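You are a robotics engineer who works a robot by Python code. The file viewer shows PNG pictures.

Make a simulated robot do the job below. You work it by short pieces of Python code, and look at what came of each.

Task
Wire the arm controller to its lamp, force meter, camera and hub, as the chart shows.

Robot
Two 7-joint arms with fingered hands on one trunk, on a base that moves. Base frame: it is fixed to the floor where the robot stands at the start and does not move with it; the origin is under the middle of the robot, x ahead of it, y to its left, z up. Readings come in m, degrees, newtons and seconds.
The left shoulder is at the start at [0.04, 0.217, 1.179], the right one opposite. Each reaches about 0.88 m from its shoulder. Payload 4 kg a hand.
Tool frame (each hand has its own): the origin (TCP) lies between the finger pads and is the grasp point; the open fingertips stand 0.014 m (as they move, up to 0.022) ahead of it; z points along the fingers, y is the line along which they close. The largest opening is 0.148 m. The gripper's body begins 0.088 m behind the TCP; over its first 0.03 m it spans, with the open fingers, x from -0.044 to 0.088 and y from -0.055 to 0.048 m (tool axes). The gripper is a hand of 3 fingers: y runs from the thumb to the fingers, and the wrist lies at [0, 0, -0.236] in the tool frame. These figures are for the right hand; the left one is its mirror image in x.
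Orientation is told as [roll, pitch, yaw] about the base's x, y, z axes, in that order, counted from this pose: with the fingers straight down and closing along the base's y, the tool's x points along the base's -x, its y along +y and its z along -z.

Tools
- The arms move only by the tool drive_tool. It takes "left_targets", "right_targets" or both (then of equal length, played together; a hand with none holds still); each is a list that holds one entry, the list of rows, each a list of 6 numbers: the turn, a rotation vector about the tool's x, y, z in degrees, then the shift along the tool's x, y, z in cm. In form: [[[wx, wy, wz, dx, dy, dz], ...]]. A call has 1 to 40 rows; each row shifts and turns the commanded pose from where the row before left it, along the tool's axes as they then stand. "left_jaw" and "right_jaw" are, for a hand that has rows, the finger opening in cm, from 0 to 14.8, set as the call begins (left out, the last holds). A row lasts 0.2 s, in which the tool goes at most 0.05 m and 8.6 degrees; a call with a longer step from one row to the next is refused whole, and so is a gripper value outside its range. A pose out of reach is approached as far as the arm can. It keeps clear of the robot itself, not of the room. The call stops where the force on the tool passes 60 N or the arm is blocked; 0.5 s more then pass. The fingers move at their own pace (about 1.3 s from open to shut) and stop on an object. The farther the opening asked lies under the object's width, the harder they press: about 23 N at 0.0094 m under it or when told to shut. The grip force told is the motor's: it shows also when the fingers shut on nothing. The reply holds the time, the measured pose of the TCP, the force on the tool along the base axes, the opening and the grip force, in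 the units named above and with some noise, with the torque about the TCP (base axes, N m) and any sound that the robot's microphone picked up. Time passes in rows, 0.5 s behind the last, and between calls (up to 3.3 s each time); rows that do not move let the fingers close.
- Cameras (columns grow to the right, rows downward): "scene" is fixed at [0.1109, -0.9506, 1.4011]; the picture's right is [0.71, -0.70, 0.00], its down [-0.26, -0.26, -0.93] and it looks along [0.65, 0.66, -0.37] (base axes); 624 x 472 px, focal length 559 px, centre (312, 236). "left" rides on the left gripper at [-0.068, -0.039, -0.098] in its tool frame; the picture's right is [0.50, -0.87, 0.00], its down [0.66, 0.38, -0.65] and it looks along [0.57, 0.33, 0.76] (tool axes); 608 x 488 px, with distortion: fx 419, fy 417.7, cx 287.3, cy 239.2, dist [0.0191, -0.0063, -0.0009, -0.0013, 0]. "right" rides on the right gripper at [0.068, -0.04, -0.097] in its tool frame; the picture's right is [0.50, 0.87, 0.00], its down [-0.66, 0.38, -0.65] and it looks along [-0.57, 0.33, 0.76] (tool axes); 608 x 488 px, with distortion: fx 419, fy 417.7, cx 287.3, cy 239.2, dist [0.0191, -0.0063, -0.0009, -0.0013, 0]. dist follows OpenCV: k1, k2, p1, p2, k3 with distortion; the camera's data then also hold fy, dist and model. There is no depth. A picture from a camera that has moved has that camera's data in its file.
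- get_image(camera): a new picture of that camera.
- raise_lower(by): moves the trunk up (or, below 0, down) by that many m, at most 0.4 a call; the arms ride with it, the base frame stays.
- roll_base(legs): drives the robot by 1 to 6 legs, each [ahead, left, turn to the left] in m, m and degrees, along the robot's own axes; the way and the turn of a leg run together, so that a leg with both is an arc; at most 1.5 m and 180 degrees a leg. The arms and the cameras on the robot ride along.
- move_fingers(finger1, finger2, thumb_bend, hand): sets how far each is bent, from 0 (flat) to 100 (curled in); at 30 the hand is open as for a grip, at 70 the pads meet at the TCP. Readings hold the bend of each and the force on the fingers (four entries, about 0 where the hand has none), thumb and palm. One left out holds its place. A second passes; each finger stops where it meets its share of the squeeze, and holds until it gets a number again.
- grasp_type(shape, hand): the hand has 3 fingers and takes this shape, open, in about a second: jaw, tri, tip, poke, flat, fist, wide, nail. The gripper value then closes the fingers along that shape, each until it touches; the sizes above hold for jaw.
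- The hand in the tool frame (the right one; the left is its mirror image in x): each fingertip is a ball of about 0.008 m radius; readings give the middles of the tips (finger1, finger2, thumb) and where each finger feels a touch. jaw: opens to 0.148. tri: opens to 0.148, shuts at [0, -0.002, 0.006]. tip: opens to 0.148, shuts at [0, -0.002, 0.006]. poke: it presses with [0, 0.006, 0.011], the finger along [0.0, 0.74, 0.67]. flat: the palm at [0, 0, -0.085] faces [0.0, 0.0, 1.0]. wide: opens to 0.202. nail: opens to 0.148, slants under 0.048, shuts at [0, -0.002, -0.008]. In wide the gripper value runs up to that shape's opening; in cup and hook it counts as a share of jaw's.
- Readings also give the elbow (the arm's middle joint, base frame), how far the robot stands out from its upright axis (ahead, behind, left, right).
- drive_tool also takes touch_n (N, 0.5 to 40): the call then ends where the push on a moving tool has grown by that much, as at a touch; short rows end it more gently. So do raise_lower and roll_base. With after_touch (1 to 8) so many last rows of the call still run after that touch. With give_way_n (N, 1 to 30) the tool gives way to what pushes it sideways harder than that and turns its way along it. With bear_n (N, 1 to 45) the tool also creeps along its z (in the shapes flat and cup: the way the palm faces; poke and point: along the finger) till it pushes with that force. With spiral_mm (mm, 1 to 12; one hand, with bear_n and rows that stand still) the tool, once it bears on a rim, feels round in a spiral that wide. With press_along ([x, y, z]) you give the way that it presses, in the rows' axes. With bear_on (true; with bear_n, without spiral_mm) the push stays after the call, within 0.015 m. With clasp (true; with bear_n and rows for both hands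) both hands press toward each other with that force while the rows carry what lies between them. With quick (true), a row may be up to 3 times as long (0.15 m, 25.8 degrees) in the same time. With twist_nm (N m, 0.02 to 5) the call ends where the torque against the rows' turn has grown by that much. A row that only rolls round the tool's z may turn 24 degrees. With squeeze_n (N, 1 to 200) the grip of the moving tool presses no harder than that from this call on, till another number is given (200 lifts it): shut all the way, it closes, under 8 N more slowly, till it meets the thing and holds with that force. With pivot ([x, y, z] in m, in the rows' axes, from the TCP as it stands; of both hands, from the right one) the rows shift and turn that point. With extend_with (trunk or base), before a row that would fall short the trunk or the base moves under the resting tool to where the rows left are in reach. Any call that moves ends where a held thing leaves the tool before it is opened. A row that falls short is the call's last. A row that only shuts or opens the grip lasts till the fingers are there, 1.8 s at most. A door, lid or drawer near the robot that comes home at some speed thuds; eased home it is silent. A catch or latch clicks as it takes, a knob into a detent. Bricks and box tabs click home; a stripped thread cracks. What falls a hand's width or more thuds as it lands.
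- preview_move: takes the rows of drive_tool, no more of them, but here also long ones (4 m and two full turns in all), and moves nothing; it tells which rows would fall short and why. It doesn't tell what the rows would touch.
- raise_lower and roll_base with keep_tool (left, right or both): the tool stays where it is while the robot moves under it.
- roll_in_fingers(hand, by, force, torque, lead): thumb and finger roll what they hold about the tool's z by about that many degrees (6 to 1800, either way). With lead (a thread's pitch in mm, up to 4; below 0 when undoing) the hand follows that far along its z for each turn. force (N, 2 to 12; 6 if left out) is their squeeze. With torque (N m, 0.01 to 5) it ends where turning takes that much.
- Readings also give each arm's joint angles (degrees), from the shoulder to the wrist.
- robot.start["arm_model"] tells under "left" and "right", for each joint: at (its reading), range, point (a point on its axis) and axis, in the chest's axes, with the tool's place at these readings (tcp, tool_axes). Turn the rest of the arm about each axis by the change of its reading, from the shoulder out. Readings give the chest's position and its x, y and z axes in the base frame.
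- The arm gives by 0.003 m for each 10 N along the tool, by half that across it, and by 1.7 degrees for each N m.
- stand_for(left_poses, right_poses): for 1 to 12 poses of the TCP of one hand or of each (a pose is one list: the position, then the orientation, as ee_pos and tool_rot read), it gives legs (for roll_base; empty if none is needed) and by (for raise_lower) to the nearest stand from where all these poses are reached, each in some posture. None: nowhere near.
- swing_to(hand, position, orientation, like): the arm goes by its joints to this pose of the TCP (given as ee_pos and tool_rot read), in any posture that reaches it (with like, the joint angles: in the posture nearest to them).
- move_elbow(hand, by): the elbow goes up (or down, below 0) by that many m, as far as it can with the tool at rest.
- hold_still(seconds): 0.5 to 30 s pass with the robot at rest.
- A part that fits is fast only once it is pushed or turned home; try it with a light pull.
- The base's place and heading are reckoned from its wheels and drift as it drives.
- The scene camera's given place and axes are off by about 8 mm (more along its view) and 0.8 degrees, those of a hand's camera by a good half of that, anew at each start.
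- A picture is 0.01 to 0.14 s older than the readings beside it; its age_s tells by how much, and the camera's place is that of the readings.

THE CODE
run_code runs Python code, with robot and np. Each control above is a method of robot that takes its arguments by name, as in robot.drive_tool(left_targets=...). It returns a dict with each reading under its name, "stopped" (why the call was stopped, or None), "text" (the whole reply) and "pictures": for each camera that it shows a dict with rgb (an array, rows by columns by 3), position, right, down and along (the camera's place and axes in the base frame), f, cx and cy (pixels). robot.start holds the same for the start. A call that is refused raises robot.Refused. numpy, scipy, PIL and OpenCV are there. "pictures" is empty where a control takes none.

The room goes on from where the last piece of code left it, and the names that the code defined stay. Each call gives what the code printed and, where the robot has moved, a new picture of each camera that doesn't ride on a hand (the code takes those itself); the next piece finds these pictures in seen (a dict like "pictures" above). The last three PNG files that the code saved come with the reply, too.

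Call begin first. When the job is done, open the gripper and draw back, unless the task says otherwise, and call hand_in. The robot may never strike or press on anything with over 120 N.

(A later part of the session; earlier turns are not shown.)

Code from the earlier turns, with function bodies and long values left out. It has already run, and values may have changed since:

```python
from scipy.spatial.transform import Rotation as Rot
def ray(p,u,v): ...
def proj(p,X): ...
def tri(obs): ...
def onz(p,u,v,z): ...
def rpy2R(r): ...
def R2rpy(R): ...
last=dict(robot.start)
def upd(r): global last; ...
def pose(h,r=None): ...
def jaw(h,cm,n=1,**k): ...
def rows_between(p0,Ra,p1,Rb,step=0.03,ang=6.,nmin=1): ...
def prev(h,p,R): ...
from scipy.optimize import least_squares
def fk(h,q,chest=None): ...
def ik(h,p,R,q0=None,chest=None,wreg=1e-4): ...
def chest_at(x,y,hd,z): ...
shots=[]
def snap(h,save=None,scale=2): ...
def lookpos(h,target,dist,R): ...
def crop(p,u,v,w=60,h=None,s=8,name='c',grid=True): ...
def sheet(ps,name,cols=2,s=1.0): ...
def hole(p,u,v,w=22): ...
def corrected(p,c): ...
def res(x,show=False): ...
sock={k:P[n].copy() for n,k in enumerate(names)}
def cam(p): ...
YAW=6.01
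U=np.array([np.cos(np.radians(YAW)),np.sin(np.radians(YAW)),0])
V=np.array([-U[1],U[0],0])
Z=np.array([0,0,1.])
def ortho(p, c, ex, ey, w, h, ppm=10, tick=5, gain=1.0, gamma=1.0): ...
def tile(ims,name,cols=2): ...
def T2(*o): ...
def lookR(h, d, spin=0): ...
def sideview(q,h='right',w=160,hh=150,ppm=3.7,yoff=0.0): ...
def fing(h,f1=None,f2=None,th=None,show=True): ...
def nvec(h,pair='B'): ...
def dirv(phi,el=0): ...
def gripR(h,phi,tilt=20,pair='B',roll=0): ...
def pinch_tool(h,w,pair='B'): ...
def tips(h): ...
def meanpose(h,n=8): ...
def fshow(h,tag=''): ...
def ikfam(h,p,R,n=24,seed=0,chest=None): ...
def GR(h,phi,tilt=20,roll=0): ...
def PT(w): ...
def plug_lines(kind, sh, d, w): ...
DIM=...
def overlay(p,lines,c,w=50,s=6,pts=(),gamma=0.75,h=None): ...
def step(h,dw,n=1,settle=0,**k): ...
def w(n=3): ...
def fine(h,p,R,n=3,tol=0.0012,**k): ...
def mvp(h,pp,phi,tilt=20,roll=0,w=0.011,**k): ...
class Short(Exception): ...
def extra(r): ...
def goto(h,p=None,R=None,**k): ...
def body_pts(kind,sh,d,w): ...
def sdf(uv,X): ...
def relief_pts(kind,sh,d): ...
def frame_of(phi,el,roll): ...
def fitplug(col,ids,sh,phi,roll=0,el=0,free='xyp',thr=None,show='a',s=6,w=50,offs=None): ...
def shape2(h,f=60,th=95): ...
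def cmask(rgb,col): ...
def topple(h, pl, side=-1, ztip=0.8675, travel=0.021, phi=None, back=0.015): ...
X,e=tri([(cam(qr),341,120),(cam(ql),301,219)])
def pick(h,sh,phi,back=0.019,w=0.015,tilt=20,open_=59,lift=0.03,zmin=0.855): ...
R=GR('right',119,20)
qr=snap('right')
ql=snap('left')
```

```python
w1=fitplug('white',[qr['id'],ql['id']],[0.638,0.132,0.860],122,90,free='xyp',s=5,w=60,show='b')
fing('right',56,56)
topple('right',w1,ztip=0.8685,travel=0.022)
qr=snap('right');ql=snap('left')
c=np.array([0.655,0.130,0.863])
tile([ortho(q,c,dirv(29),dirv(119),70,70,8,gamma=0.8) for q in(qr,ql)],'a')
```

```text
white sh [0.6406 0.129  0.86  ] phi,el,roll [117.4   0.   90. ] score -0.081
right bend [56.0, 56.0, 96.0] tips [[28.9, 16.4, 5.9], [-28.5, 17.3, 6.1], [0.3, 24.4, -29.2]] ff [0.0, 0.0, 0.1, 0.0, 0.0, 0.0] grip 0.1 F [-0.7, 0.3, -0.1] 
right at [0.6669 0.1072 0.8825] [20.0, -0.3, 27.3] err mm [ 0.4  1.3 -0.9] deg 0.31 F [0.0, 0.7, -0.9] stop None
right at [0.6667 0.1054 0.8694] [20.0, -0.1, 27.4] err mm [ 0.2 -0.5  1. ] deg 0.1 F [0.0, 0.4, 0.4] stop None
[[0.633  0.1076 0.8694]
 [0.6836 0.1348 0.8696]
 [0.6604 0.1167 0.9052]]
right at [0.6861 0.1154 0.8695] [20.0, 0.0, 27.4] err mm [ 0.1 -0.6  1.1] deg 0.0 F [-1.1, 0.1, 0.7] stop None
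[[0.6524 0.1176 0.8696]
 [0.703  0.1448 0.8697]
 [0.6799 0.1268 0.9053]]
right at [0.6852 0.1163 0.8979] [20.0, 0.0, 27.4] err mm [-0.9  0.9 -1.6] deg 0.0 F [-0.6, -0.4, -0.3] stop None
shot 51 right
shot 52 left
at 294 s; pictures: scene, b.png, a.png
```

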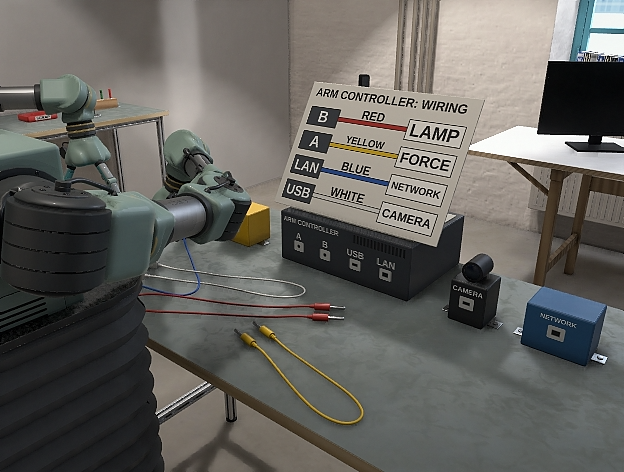

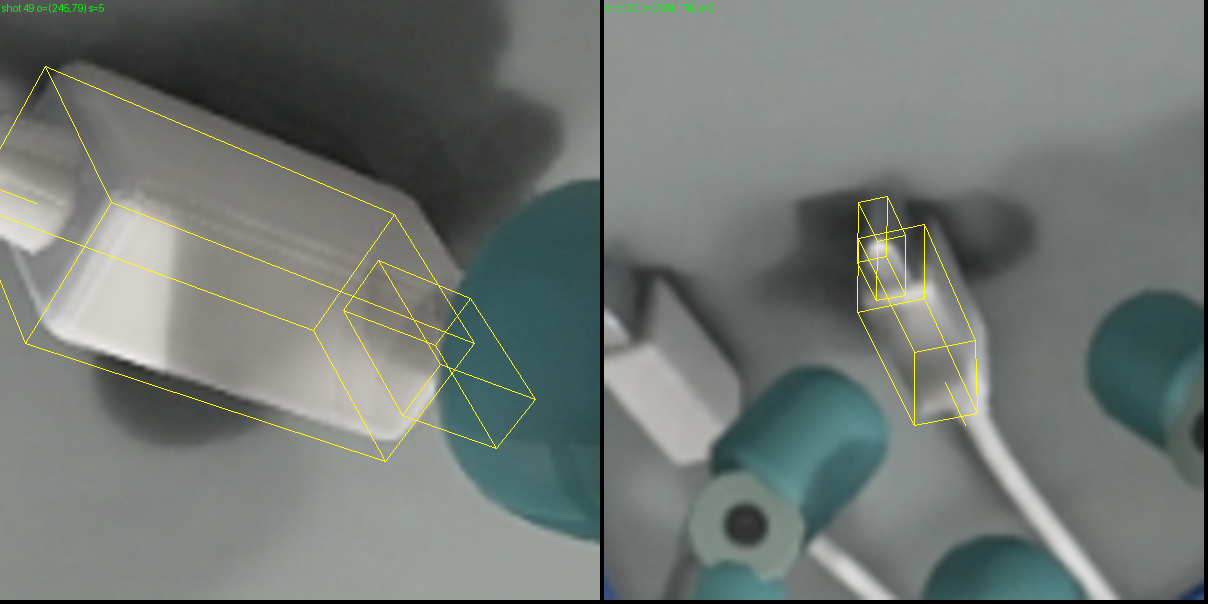

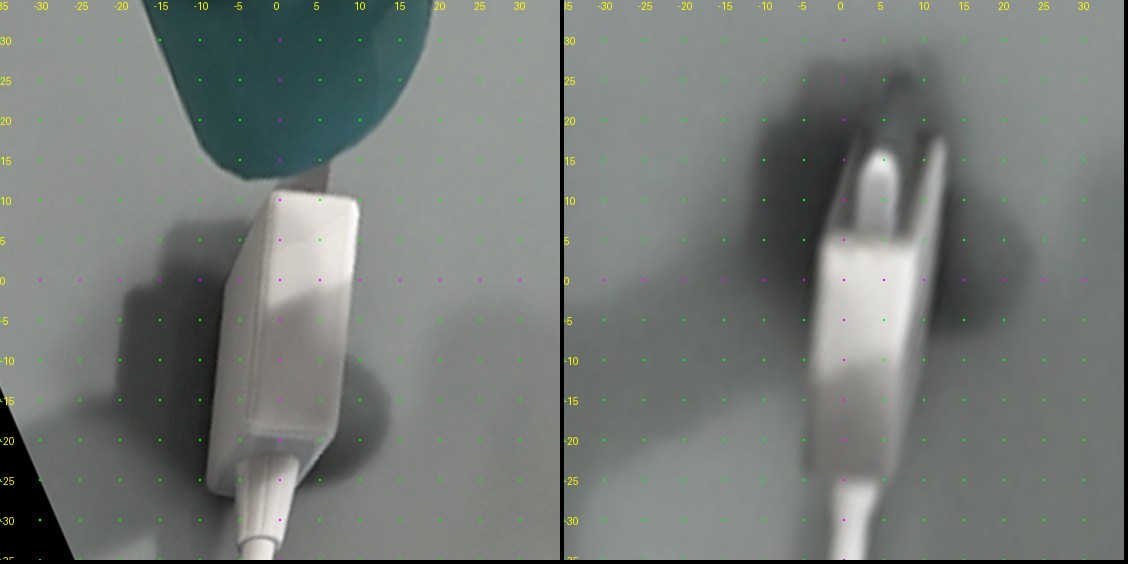

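```python
w1=dict(sh=c+0.0032*dirv(29)+0.008*dirv(119),phi=115,d=dirv(115))
def topple(h,pl,side=-1,ztip=0.867,travel=0.021,back=0.015,look=None):
    phi=pl['phi']; R=GR(h,phi,20); l=dirv(phi+90)
    T=np.array(last[h+'_fingertips'])[:2]; T=T[np.argmax((T@R.T)@l*-side)]
    c=pl['sh']-back*pl['d']; c[2]=ztip
    p0=c-side*l*0.0175-R@T
    goto(h,p0+[0,0,0.018],R,step=0.01,quiet=True)
    fine(h,p0,R,step=0.004,n=2,tol=0.001); print(tips(h)[:2])
    o=[]
    r=goto(h,p0+side*l*(travel+0.001),R,step=0.002,touch_n=6); print(tips(h)[:2],r.get(h+'_touch'))
    if look: o.append(snap(look))
    goto(h,pose(h)[0]+[0,0,0.008],R,step=0.001,quiet=True)
    goto(h,pose(h)[0]+[0,0,0.024],R,step=0.01,quiet=True)
    return o
o=topple('right',w1,look='left')
qr=snap('right');ql=snap('left')
c=np.array([0.670,0.138,0.863])
tile([ortho(q,c,dirv(25),dirv(115),70,70,8,gamma=0.8) for q in(qr,ql,o[0])],'a')
```

```text
right fine [0.6779 0.1138 0.8661] err [-0.1 -0.2 -0.8] 0.2 F [0.9, -0.1, 0.1] q [ 71. -15. -73.  57. 106. -99. -11.] 
[[0.6443 0.1174 0.8661]
 [0.696  0.1425 0.8664]]
right at [0.6974 0.1232 0.8691] [20.2, 0.3, 25.0] err mm [-0.5 -0.1  2.2] deg 0.36 F [-1.5, -0.6, 4.2] stop None
[[0.6622 0.1275 0.8685]
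 [0.7155 0.1519 0.8692]] [[0.0294, 0.0173, 0.0148], None, None]
shot 53 left
shot 54 right
shot 55 left
at 304 s; pictures: scene, a.png
```

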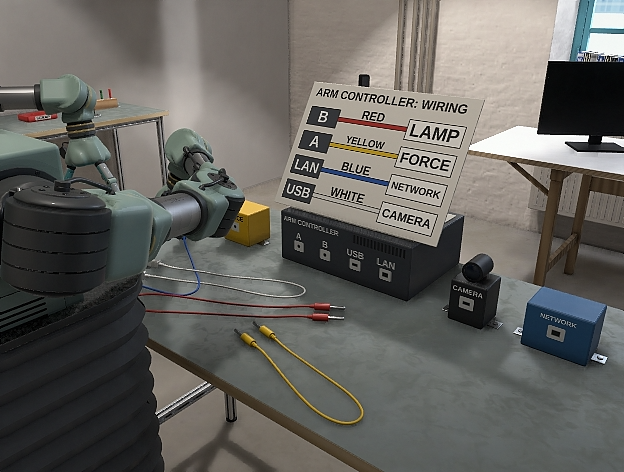

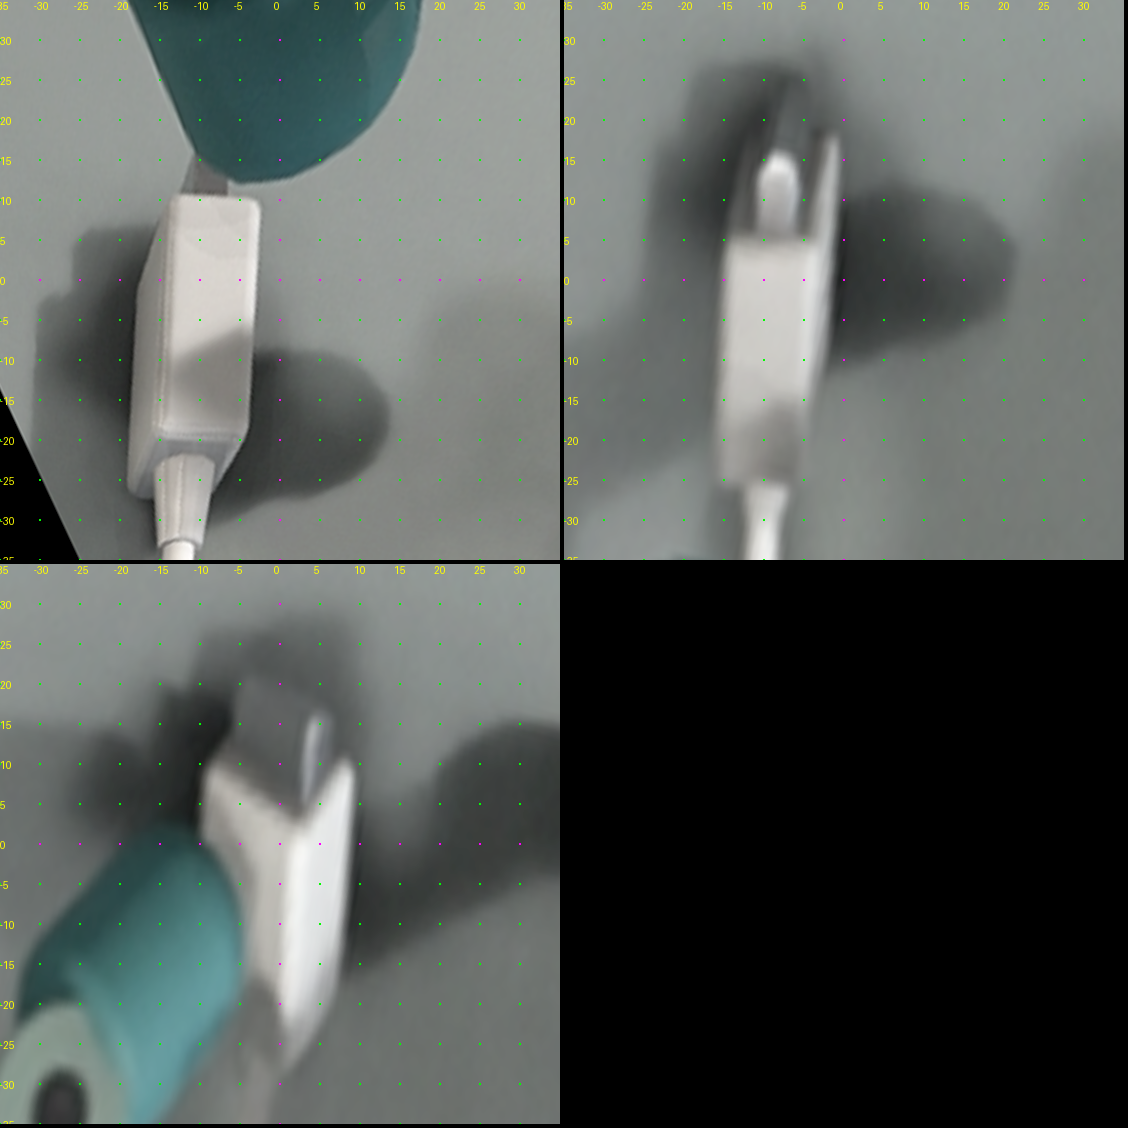

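```python
ZT=0.852
def path(h,pts,R,step=0.002,**k):
    p=pose(h)[0];rows=[]
    for q in pts:
        n=max(1,int(np.ceil(np.linalg.norm(q-p)/step)))
        rows+=[[0,0,0,*(R.T@(q-p)*100/n).tolist()]]*n;p=q
    r=upd(robot.drive_tool(**{h+'_targets':[rows]},**k))
    print('path end err',((pose(h)[0]-p)*1000).round(1),r[h+'_ft_force'],extra(r)); return r
def topple(h,pl,side=-1,back=0.015,look=None,phi=None):
    phi=pl['phi'] if phi is None else phi
    R=GR(h,phi,20); l=dirv(pl['phi']+90)
    T=np.array(last[h+'_fingertips'])[:2]; T=T[np.argmax((T@R.T)@l*-side)]
    c=pl['sh']-back*pl['d']; c[2]=ZT
    f=lambda s,z:c+side*l*s/1000+Z*z/1000-R@T
    goto(h,f(-16,36),R,step=0.015,quiet=True)
    fine(h,f(-16,19),R,step=0.004,n=3,tol=0.001)
    path(h,[f(-10.5,19),f(-5.5,21.3),f(0,22),f(8.4,20.3),f(14,17)],R,step=0.0015,touch_n=10)
    print(tips(h)[:2],last.get(h+'_touch'))
    o=[snap(look)] if look else []
    goto(h,pose(h)[0]+[0,0,0.006],R,step=0.001,quiet=True)
    goto(h,pose(h)[0]+[0,0,0.024],R,step=0.01,quiet=True)
    return o
w1=dict(sh=c-0.0085*dirv(25)+0.008*dirv(115),phi=112,d=dirv(112))
o=topple('right',w1,look='left')
qr=snap('right');ql=snap('left')
c=np.array([0.675,0.140,0.863])
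tile([ortho(q,c,dirv(25),dirv(115),70,70,8,gamma=0.8) for q in(qr,ql,o[0])],'a')
```

```text
right fine [0.6839 0.1164 0.8706] err [0.4 0.2 0. ] 0.22 F [0.6, 0.9, 0.1] q [ 71. -15. -72.  57. 105. -99.  -8.] 
path end err [-0.4 -0.8  3.9] [0.3, -0.1, 8.4] []
[[0.6762 0.1321 0.8719]
 [0.7306 0.1542 0.8726]] [[0.0314, 0.0122, 0.0153], None, None]
shot 56 left
shot 57 right
shot 58 left
at 316 s; pictures: scene, a.png
```

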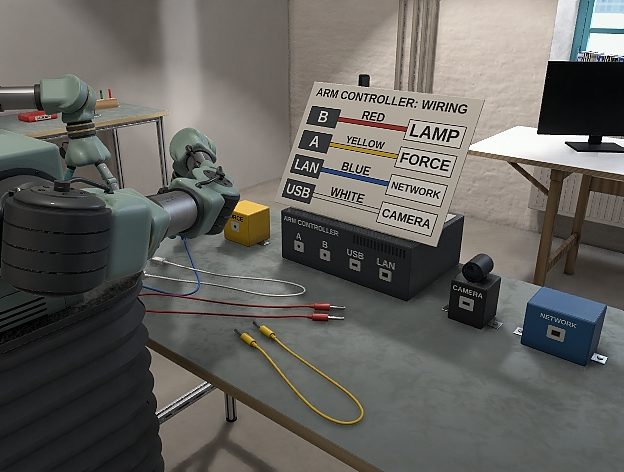

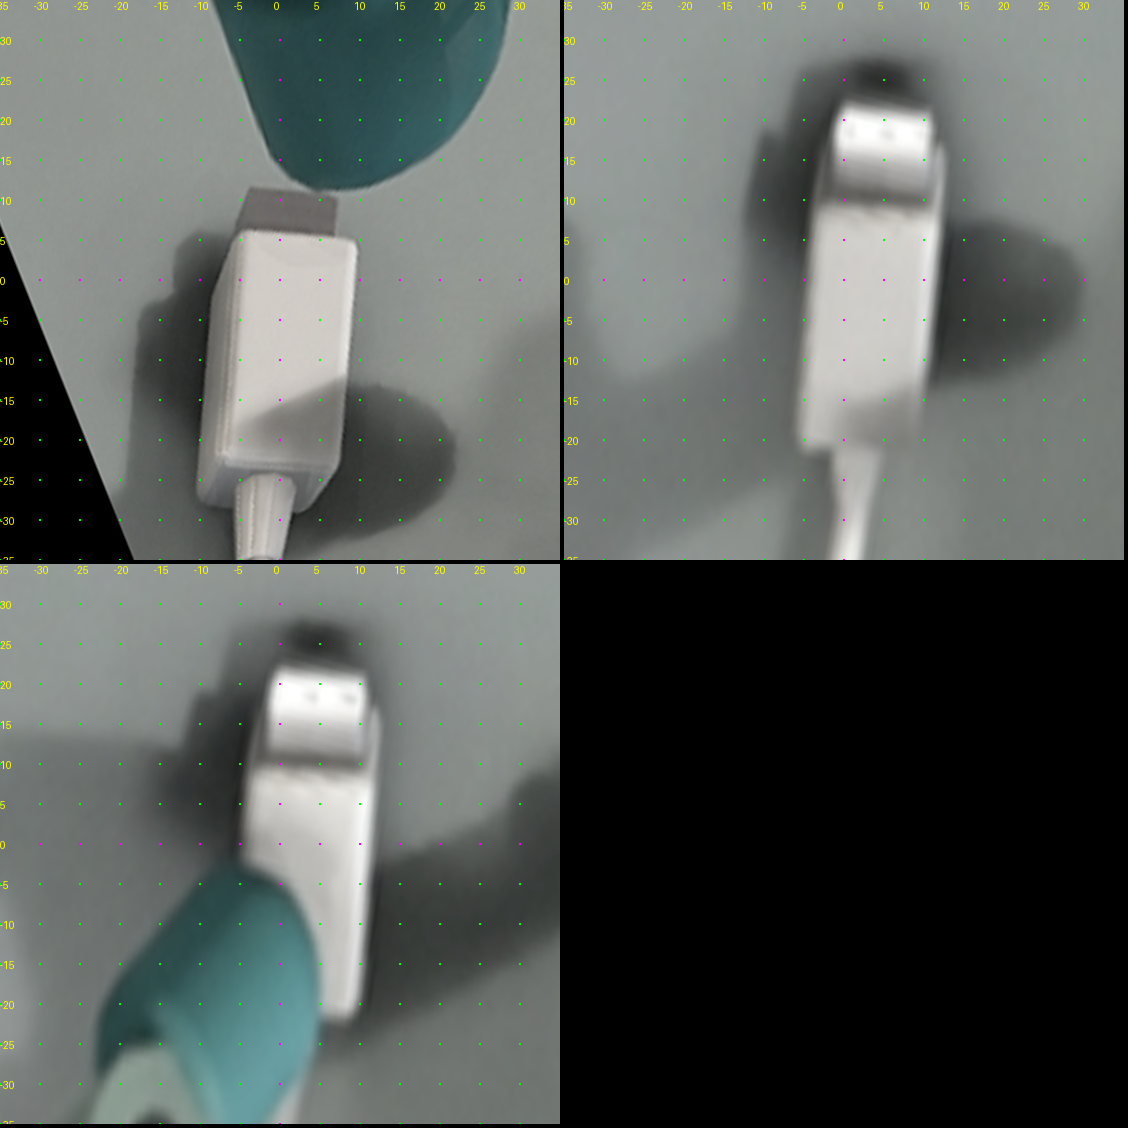

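```python
def settle_to(h,p,R,ztol=0.0005,tol=0.0013,n=8,**k):
    for i in range(n):
        e=pose(h)[0]-p
        if abs(e[2])<ztol and np.linalg.norm(e[:2])<tol: break
        goto(h,p-0*e,R,quiet=True,step=0.004,**k) if i==0 else step(h,-0.7*e)
    e=pose(h)[0]-p; print('settled',i,(e*1000).round(1),last[h+'_ft_force'])
def pick(h,sh,phi,back=0.019,w=0.015,tilt=20,open_=60,lift=0.03,zp=0.8612):
    R=GR(h,phi,tilt); pp=np.array(sh,float)-back*dirv(phi)
    fing(h,open_,open_,show=False)
    off=R@np.array([0,(w/2+0.0065)/0.866*0.5,0.006])
    pp[2]=0.885; goto(h,pp-off,R,step=0.02,quiet=True)
    pp[2]=zp+0.002; goto(h,pp-off,R,step=0.006,quiet=True)
    pp[2]=zp; settle_to(h,pp-off,R)
    r=fing(h,74,74); print(r.get(h+'_touch'),tips(h)[:2])
    if lift:
        goto(h,pose(h)[0]+[0,0,lift],R,step=0.004); fshow(h); print(last.get(h+'_touch'))
pick('right',c+0.003*dirv(25)+0.007*dirv(115),111)
qr=snap('right');ql=snap('left')
tile([overlay(q,[],tips('right')[:2].mean(0),w=w_,s=s_) for q,w_,s_ in((qr,100,3),(ql,50,6))],'a')
```

```text
settled 7 [-0.   0.1  0.4] [1.0, 0.2, 0.6]
right bend [67.0, 66.0, 96.0] tips [[13.2, 4.9, 6.1], [-14.3, 5.2, 5.8], [0.3, 24.4, -29.2]] ff [6.5, 6.9, 0.0, 0.0, 0.1, 0.0] grip 6.7 F [-0.2, 0.9, 1.8] 
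[[0.0075, 0.0043, 0.0067], [-0.008, 0.0055, 0.0074], None] [[0.6702 0.1224 0.8604]
 [0.6957 0.1326 0.8607]]
right at [0.6856 0.1206 0.8935] [20.0, 0.1, 21.3] err mm [ 0.7 -0.4 -0.9] deg 0.32 F [-0.1, -0.3, 0.4] stop None
 325.9 [67.0, 66.0, 96.0] [[14.3, 4.1, 5.8], [-14.3, 5.2, 5.8], [0.3, 24.4, -29.2]] [6.4, 6.4, 0.0, 0.0, 0.0, 0.0]
[[0.0075, 0.004, 0.0048], [-0.0085, 0.0045, 0.0063], None]
shot 59 right
shot 60 left
at 326 s; pictures: scene, a.png
```

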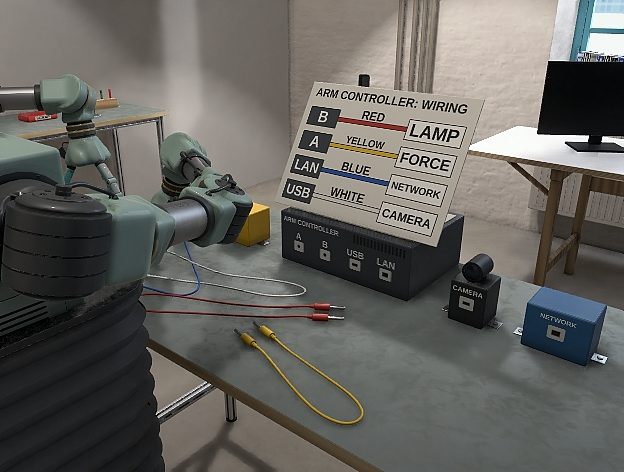

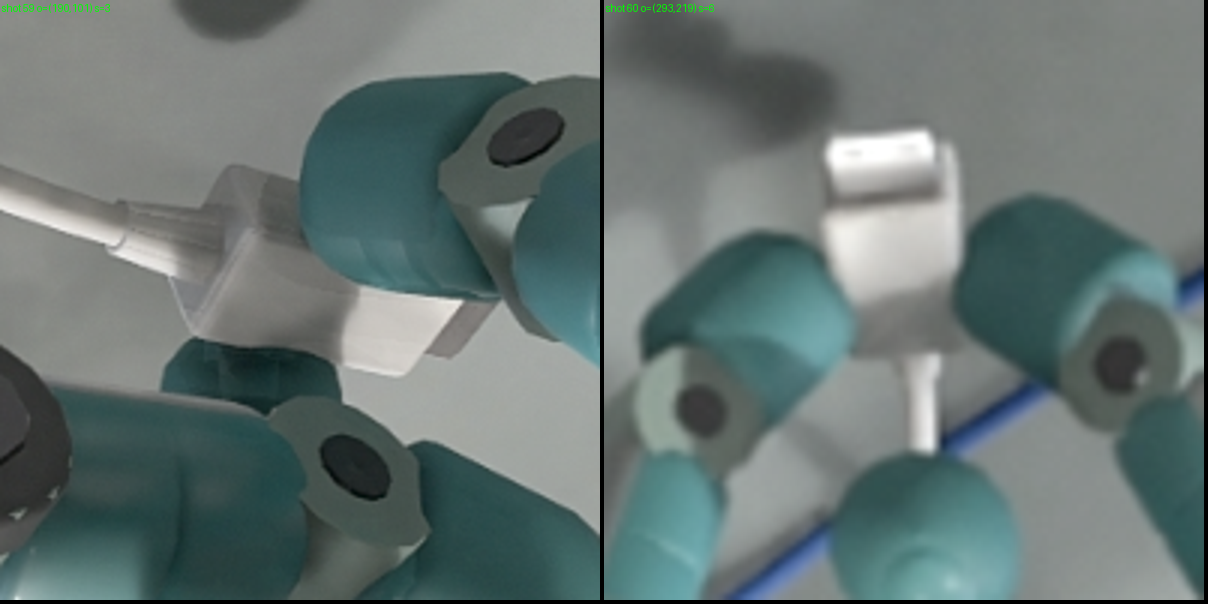

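```python
qs=[]
mvp('right',[0.71,0.06,0.99],100,step=0.012,ang=4); qs.append(snap('left'))
mvp('right',[0.76,-0.08,1.06],60,step=0.012,ang=4); qs.append(snap('left'))
mvp('right',[0.80,-0.25,1.02],10,step=0.012,ang=4); qs.append(snap('left')); fshow('right')
mvp('right',[0.85,-0.258,0.92],6,step=0.012,ang=4); qs.append(snap('right')); fshow('right'); print(last['right_joint angles'])
sheet(qs,'r')
```

```text
right at [0.7102 0.0501 0.9919] [20.0, -0.1, 9.7] err mm [-1.4 -0.7 -1.1] deg 0.32 F [0.3, -0.1, 0.6] stop None
shot 61 left
right at [ 0.755  -0.0887  1.0636] [20.0, -0.1, -30.0] err mm [-0.3 -0.6  0.6] deg 0.1 F [0.1, -0.6, 0.2] stop None
shot 62 left
right at [ 0.7924 -0.2515  1.022 ] [20.0, 0.4, -79.6] err mm [ 1.6  0.1 -1. ] deg 0.57 F [-0.5, -1.0, 0.3] stop None
shot 63 left
 336.3 [67.0, 67.0, 96.0] [[14.3, 4.1, 5.8], [-14.3, 5.2, 5.8], [0.3, 24.4, -29.2]] [6.3, 6.3, 0.0, 0.0, 0.0, 0.0]
right at [ 0.8407 -0.2576  0.9226] [19.9, 0.0, -84.0] err mm [ 0.   1.4 -0.4] deg 0.1 F [0.2, -0.7, 0.0] stop None
shot 64 right
 338.8 [67.0, 67.0, 95.0] [[14.3, 4.1, 5.8], [-14.3, 5.2, 5.8], [0.3, 24.4, -29.2]] [6.2, 6.3, 0.0, 0.0, 0.0, 0.1]
[86.7, 33.2, -90.6, 96.1, 97.2, -94.5, 93.7]
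at 339 s; pictures: scene, r.png
```

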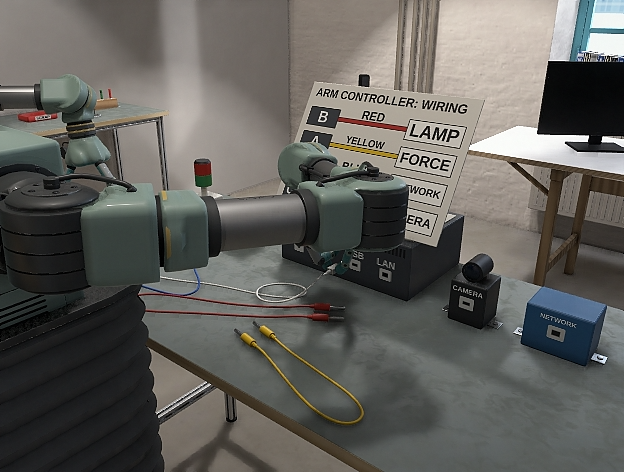

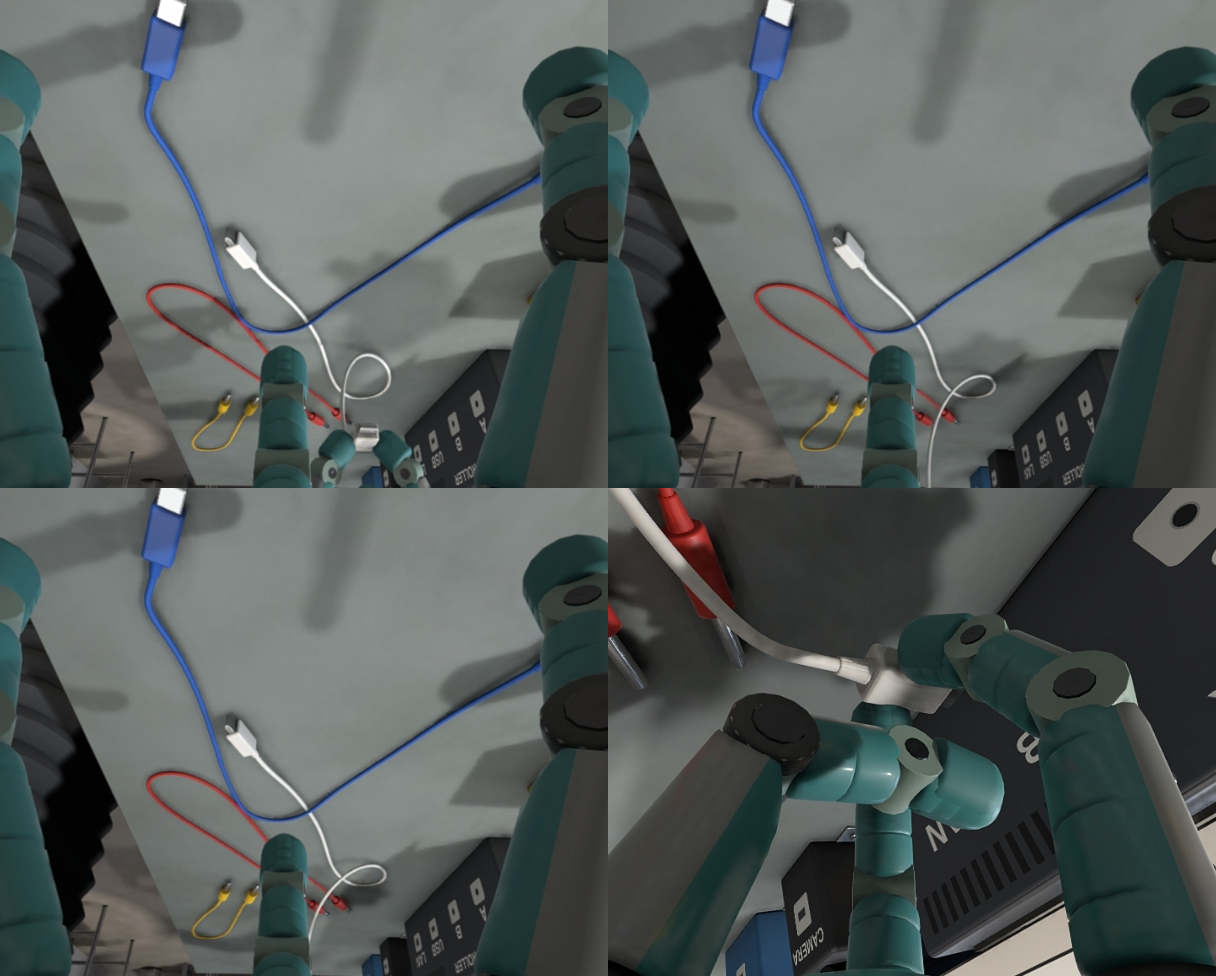

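```python
cR,e=T2((9,43,616),(11,72,365),(14,774,634),(15,446,676));print(cR,e)
cL,e=T2((10,815,835),(18,650,678),(2,586,687));print(cL,e)
pa=onz(cam(11),86/2,501/2,1.0)
X1,e=T2((9,91,688),(11,86,501),(14,814,674));X2,e2=T2((11,465,771),(9,516,802),(15,786,696));print(X1,e,X2,e2)
X3,e=T2((1,203,728),(2,274,912));X4,e2=T2((1,247,628),(2,266,823));print(X3,e,X4,e2)
for nm,X in (('cR',cR),('cL',cL),('X1',X1),('X3',X3)): print(nm,'u rel face',(X-sock['B'])@U,'v',(X-sock['B'])@V,'z',X[2])
print('camlens',T2((12,786,716),(13,790,580),(15,294,630)),'lamp top',T2((1,918,882),(2,1032,628)))
```

```text
[ 0.9639 -0.4158  0.9767] [0.0017 0.0005 0.0013 0.0013]
[0.921  0.0028 0.9759] [0.0004 0.002  0.002 ]
[ 0.9707 -0.3978  0.9902] [0.0009 0.0004 0.0007] [ 0.9584 -0.2738  0.9904] [0.001  0.0018 0.0013]
[ 0.9859 -0.271   1.0436] [0.0017 0.0017] [ 0.9555 -0.273   0.9918] [0.0014 0.0014]
cR u rel face 0.022890940469671096 v -0.24978451233696206 z 0.9766773122794042
cL u rel face 0.02408709278651529 v 0.17102097784918563 z 0.9758863112964142
X1 u rel face 0.03154151005073886 v -0.23259591111212202 z 0.9902183434681928
X3 u rel face 0.05997667955828424 v -0.10805414310402871 z 1.0436297752145998
camlens (array([ 0.9561, -0.4999,  0.9558]), array([0.0013, 0.0012, 0.0003])) lamp top (array([0.8975, 0.2545, 1.0284]), array([0.0013, 0.0013]))
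at 339 s; pictures: none, as the robot has not moved
```

```python
def spheres(h,P,R,T=None):
    T=np.array(last[h+'_fingertips']) if T is None else np.array(T); s=1 if h=='right' else -1
    S=[]
    for t,e in zip(T,[(s*.866,.5),(-s*.866,.5),(0,-1)]):
        e=np.array([*e,0]);rt=t@e;z=np.array([0,0,1.])
        if t[2]<-0.012: dj=e*0.0+z*-0.02; kn=e*0.03+z*-0.034
        else: dj=t+e*(0.016 if rt<0.06 else 0.01)-z*0.013; kn=e*(0.039+0.47*rt)-z*0.038
        b=e*0.036-z*0.088
        S+=[(t,.0095),(dj,.010),((dj+kn)/2,.009),(kn,.012),((kn+b)/2,.011),(b,.011)]
    S+=[(np.array([0,0,-.128]),.05),(np.array([s*.075,-.044,-.105]),.022),(np.array([0,0,-.19]),.04),(np.array([0,0,-.255]),.075)]
    return np.array([P+R@c for c,_ in S]),np.array([r for _,r in S])
def uvz(X): X=np.atleast_2d(X)-[*sock['B'][:2],0]; return np.c_[X@U,X@V,X[:,2]]
def sbox(k,w,d,hh): c=uvz(sock[k])[0]; return ([c[0],c[1]-w/2,0.8],[c[0]+d,c[1]+w/2,ZT+hh])
cl=uvz([0.8975,0.2545,1.0])[0];cc_=uvz(sock['CAM'])[0]
BOX={'ctl':([0,-0.211,0.8],[0.24,0.131,0.953]),'net':sbox('NET',0.102,0.08,0.082),'cam':sbox('CAM',0.062,0.06,0.082),'force':sbox('FORCE',0.082,0.08,0.082),'lamp':sbox('LAMP',0.072,0.07,0.087),
 'post':([cl[0]-.019,cl[1]-.019,0.9],[cl[0]+.019,cl[1]+.019,1.032]),'lens':([cc_[0]+.008,cc_[1]-.019,0.9],[cc_[0]+.055,cc_[1]+.019,0.976]),'table':([-0.43,-0.9,0.8],[0.35,0.56,ZT])}
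def clear(h,P=None,R=None,T=None,other=True):
    if P is None: P,R=pose(h)
    C,r=spheres(h,np.array(P),R,T); Q=uvz(C); out={}
    def bd(Q,lo,hi):
        d=np.maximum(np.array(lo)-Q,Q-np.array(hi)); return np.linalg.norm(np.maximum(d,0),axis=1)+np.minimum(d.max(1),0)
    for k,(lo,hi) in BOX.items(): out[k]=(bd(Q,lo,hi)-r).min()
    a=np.radians(29);du=Q[:,0]-0.023;dz=Q[:,2]-0.976
    out['chart']=(bd(np.c_[du*np.cos(a)-dz*np.sin(a),Q[:,1],du*np.sin(a)+dz*np.cos(a)],[0,-0.252,0],[0.005,0.173,0.33])-r).min()
    if other:
        o='left' if h=='right' else 'right'; C2,r2=spheres(o,*pose(o))
        out['hand']=(np.linalg.norm(C[:,None]-C2[None],axis=2)-r[:,None]-r2[None]).min()
    return {k:round(v*1000) for k,v in sorted(out.items(),key=lambda a:a[1])[:3]}
def clear_path(h,P,R,n=12):
    P0,R0_=pose(h); rv=Rot.from_matrix(R0_.T@R).as_rotvec(); best={}
    for t in np.linspace(0,1,n+1)[1:]:
        for k,v in clear(h,P0+(np.array(P)-P0)*t,R0_@Rot.from_rotvec(rv*t).as_matrix()).items(): best[k]=min(v,best.get(k,999))
    return dict(sorted(best.items(),key=lambda a:a[1])[:3])
def safe(h,P,R,m=12,**k):
    R=np.array(R,float)
    if R.shape==(3,): R=rpy2R(R)
    c=clear_path(h,P,R)
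    if min(c.values())<m: raise Short(f'clearance {c}')
    return goto(h,P,R,**k)
def watch(h,target,az,el,dist,spin=0,m=12,**k):
    R=lookR(h,dirv(az,el),spin); return safe(h,lookpos(h,target,dist,R),R,m=m,settle=1,**k)
print(clear('right',sock['USB']-0.019*U-GR('right',6)@np.array([0,0.004,0.003]),GR('right',6)))
mvp('right',[0.78,-0.25,0.95],6,step=0.012)
safe('left',[0.68,0.08,1.06],[0,0,130])
watch('left',[0.79,-0.245,0.95],-100,-25,0.29)
print(clear('left'),last['left_joint angles'])
inh=[]
for phi in (6,45,82):
    mvp('right',[0.78,-0.25,0.95],phi,step=0.012,settle=1); q=snap('left'); q['other']=pose('right'); inh.append(q); print(clear('left'))
qr=snap('right')
tile([overlay(q,[],q['other'][0]+q['other'][1]@[0,0.012,0.008],w=50,s=6) for q in inh]+[overlay(qr,[],tips('right')[:2].mean(0),w=100,s=3)],'a')
```

```text
{'ctl': 1, 'table': 32, 'chart': 40}
right at [ 0.7703 -0.2524  0.9526] [19.9, 0.0, -84.0] err mm [-0.4 -1.4 -0.4] deg 0.1 F [0.0, -0.2, 0.1] stop None
left at [0.6786 0.0778 1.0589] [0.0, 0.1, 130.2] err mm [-1.4 -2.2 -1.1] deg 0.22 F [0.0, 0.1, 0.0] stop None
left at [ 0.8172 -0.0957  1.0165] [12.5, 20.4, 112.1] err mm [ 0.1  1.5 -0.2] deg 0.52 F [1.0, -0.2, 0.1] stop None
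{'chart': 24, 'ctl': 33, 'hand': 46} [97.6, 13.9, -93.7, 59.2, 147.5, -96.8, -93.1]
right at [ 0.7695 -0.2504  0.9535] [19.9, 0.1, -84.0] err mm [-1.2  0.6  0.5] deg 0.14 F [-0.9, -0.2, -0.4] stop None
shot 65 left
{'chart': 24, 'ctl': 33, 'hand': 44}
right at [ 0.7729 -0.2558  0.953 ] [20.1, -0.1, -45.2] err mm [-0.5  0.8  0. ] deg 0.24 F [0.3, -0.5, -0.6] stop None
shot 66 left
{'chart': 24, 'ctl': 33, 'hand': 66}
right at [ 0.7785 -0.259   0.9526] [20.1, -0.1, -8.3] err mm [-0.2  0.3 -0.4] deg 0.33 F [0.5, 0.2, 0.4] stop None
shot 67 left
{'chart': 24, 'ctl': 33, 'hand': 71}
shot 68 right
at 351 s; pictures: scene, a.png
```

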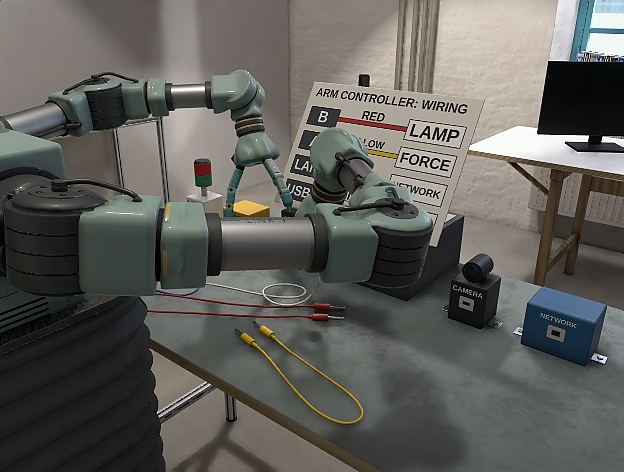

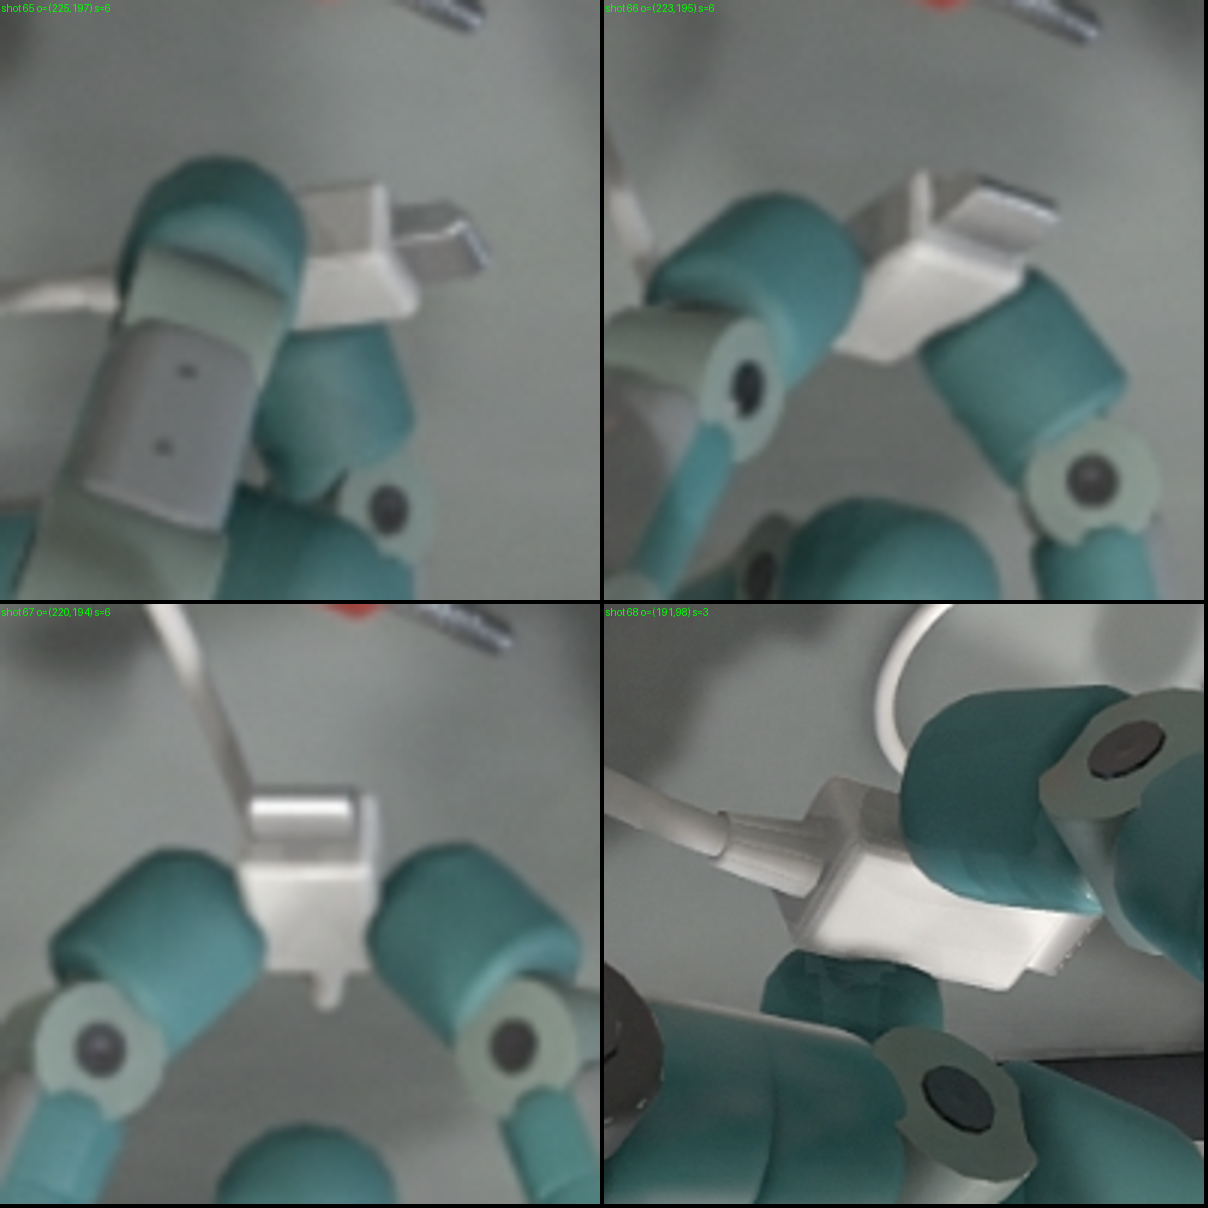

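```python
def incam(q,h,tilt=20):
    # the shot's camera, told in a frame that rides with hand h (x nose, z up when the hand holds the nominal tilt)
    c=dict(cam(q)); P,R=q['tcp'] if q['hand']==h else q['other']
    M=GR(h,0,tilt)@R.T
    c['position']=M@(c['position']-P)
    for k in('right','down','along'): c[k]=M@c[k]
    c.pop('hand'); return c
def corner(kind,name,sh,d,w):
    D=DIM[kind];up=np.cross(d,w)
    if name=='tip': return sh+d*D['n']
    if name=='sh': return sh
    if name=='rear': return sh-d*D['L']
    if name=='relief': return sh-d*(D['L']+0.012)
    s={'f':0,'r':-D['L']}[name[0]];l={'l':1,'r':-1}[name[1]];u={'t':1,'b':-1}[name[2]]
    return sh+d*s+w*l*D['W']/2+up*u*D['T']/2
def fitclicks(col,h,cl,x0=(0.028,0,-0.007,0,0,0),show='a'):
    kind=col if col in DIM else 'ban'
    cs=[incam(shots[i],h) for i,_,_,_ in cl]
    def f(x):
        d,w=frame_of(*x[3:6]);r=[]
        for n,(i,o,s,pts) in enumerate(cl):
            for nm,(u,v) in pts.items():
                r+=list((proj(cs[n],corner(kind,nm,x[:3]/1000,d,w))+x[6+2*n:8+2*n]-(np.array([u,v])/s-.5+o))/(0.7 if shots[i]['hand']!=h else 1.4))
        return np.r_[r,x[6:]/1.3,x[5]/30]
    o=least_squares(f,np.r_[np.array(x0[:3])*1000,x0[3:],np.zeros(2*len(cl))]);x=o.x
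    sd=np.sqrt(np.diag(np.linalg.inv(o.jac.T@o.jac)))
    d,w=frame_of(*x[3:6]);print('in hand',x[:6].round(1),'+-',sd[:6].round(1),'offs',x[6:].round(1),'rms',np.sqrt(np.mean(o.fun**2)).round(2))
    tile([overlay(c,plug_lines(kind,x[:3]/1000,d,w),x[:3]/1000-0.008*d,w=(100 if shots[i]['hand']==h else 50),s=(3 if shots[i]['hand']==h else 6)) for c,(i,_,_,_) in zip(cs,cl)],show)
    return dict(sh=x[:3]/1000,d=d,w=w,kind=kind,col=col,x=x[:6])
G=fitclicks('white','right',[(65,(225,197),6,dict(flb=(385,181),flt=(385,252),frt=(419,312))),
(66,(223,195),6,dict(flb=(316,170),flt=(316,243),frt=(420,283),rrt=(284,363))),
(67,(220,194),6,dict(frb=(378,186),frt=(372,262),flt=(240,262),rrt=(372,368))),
(68,(191,98),3,dict(rlb=(231,171),rlt=(251,241),rrt=(189,341),rrb=(166,291),frt=(408,389)))])
```

```text
in hand [26.  -1.4 -8.9 -0.1  0.1 -3.1] +- [0.5 0.5 0.5 0.6 0.8 1. ] offs [ 0.  -1.6 -0.4 -0.4 -0.1  0.9  0.5  0.6] rms 0.79
at 351 s; pictures: a.png
```

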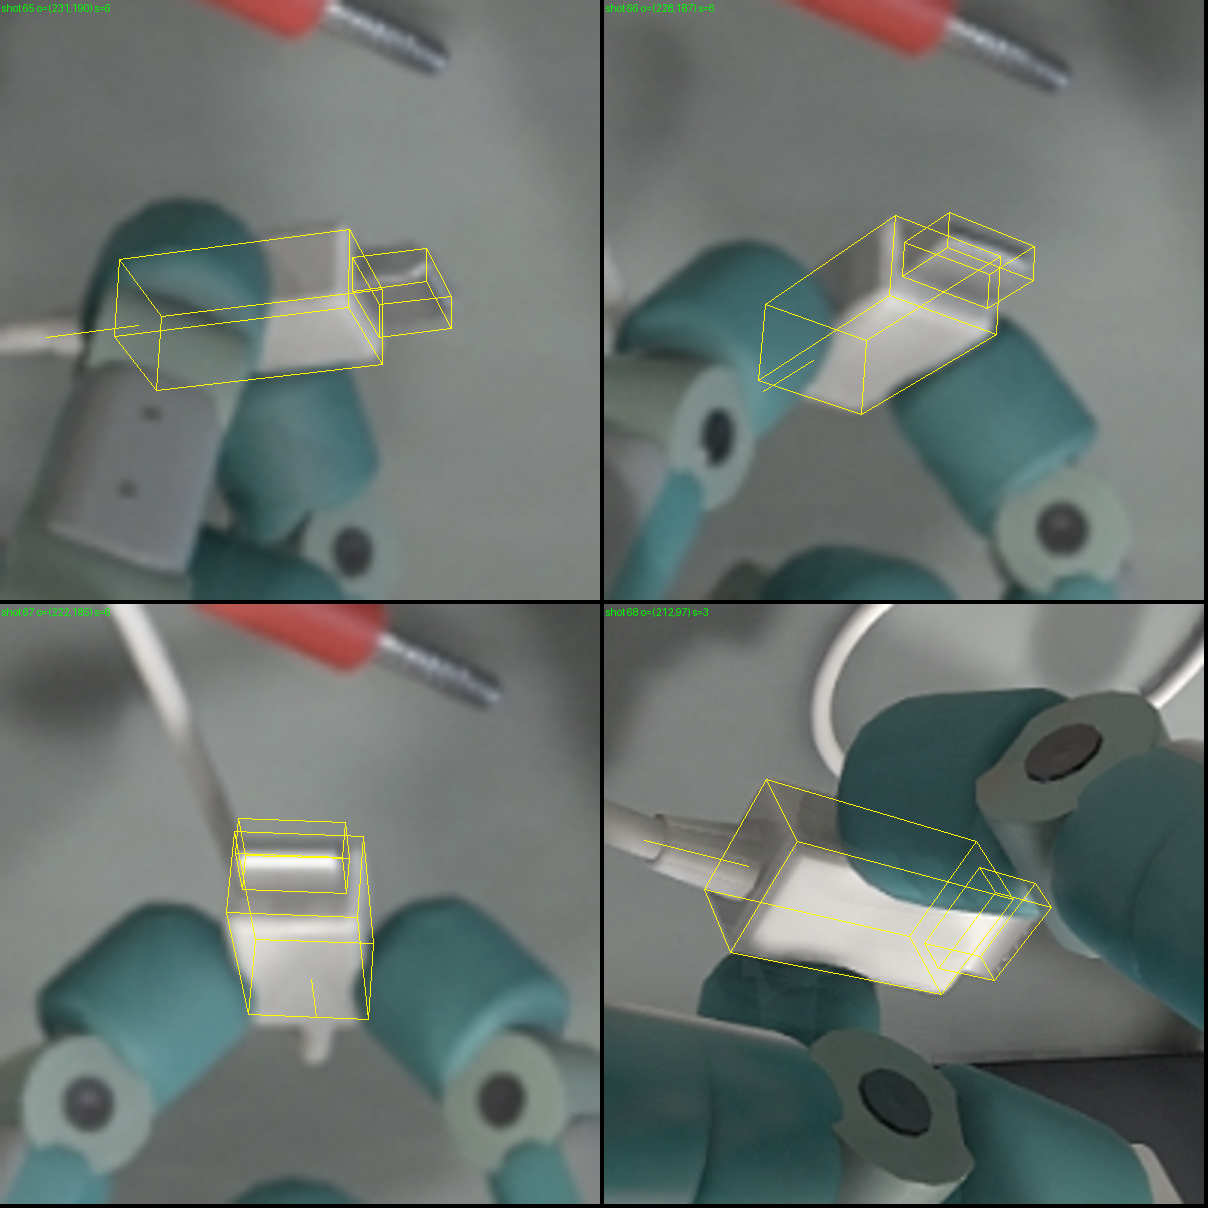

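```python
G['d'],G['w']=frame_of(0,0,-2)
def plugpose(h,G,sh,yaw=YAW,el=0,roll=0):
    d,w=frame_of(yaw,el,roll); Fw=np.array([d,w,np.cross(d,w)]).T
    Fh=np.array([G['d'],G['w'],np.cross(G['d'],G['w'])]).T
    M=Fw@Fh.T
    return np.array(sh)-M@G['sh'],M@GR(h,0,G.get('tilt',20))
def plugnow(h,G,PR=None):
    P,R=PR or pose(h); M=R@GR(h,0,G.get('tilt',20)).T
    return P+M@G['sh'],M@G['d'],M@G['w']
def rel(h,G,k):
    sh,d,w=plugnow(h,G); t=sh+d*DIM[G['kind']]['n']-sock[k]
    return (np.array([t@U,t@V,t[2]])*1000).round(1)
mvp('right',[0.80,-0.255,0.93],6,step=0.012)
P_,R_=plugpose('right',G,sock['USB']-U*0.03); safe('right',P_,R_,step=0.01)
P_,R_=plugpose('right',G,sock['USB']-U*(0.009+0.005)); settle_to('right',P_,R_,ztol=0.0008,tol=0.001)
print(rel('right',G,'USB'))
best=None
for az,dist,du in [(-88,0.28,0.05),(-90,0.28,0.06),(-95,0.29,0.08),(-95,0.31,0.09),(-100,0.31,0.11)]:
    Rw=lookR('left',dirv(az,-25));Pw=lookpos('left',sock['USB']-U*du,dist,Rw); c_=clear_path('left',Pw,Rw);print(az,dist,du,c_)
    if best is None and min(c_.values())>=14: best=(Pw,Rw)
safe('left',*best,settle=1)
ql=snap('left','l');qr=snap('right')
def show_at(q,h,G,k,w=50,s=6):
    sh,d,wv=plugnow(h,G); c=sock[k]
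    L=plug_lines(G['kind'],sh,d,wv)
    return overlay(q,L,c-U*0.01,w=w,s=s,pts=[c],gamma=0.6)
tile([show_at(ql,'right',G,'USB'),show_at(qr,'right',G,'USB',100,3)],'a')
```

```text
right at [ 0.791  -0.256   0.9332] [19.9, -0.2, -83.8] err mm [ 0.3 -0.   0.2] deg 0.3 F [0.2, 0.5, -1.1] stop None
right at [ 0.8688 -0.2556  0.9054] [20.1, 1.9, -83.7] err mm [ 1.2 -1.4  0.6] deg 0.32 F [-0.4, -0.6, 0.1] stop None
settled 7 [-0.6 -0.8 -0.5] [-0.4, 0.3, 0.2]
[-5.6 -1.  -0.4]
-88 0.28 0.05 {'ctl': -27, 'chart': -14, 'hand': 13}
-90 0.28 0.06 {'ctl': -27, 'chart': -13, 'hand': 12}
-95 0.29 0.08 {'ctl': -23, 'chart': -12, 'hand': 9}
-95 0.31 0.09 {'ctl': -15, 'chart': -8, 'hand': 12}
-100 0.31 0.11 {'ctl': -15, 'chart': -6, 'hand': 5}
Traceback (most recent call last):
  File "code49", line 22, in <module>
    safe('left',*best,settle=1)
    ~~~~^^^^^^^^^^^^^^^^^^^^^^^
TypeError: Value after * must be an iterable, not NoneType
at 362 s; pictures: scene
```

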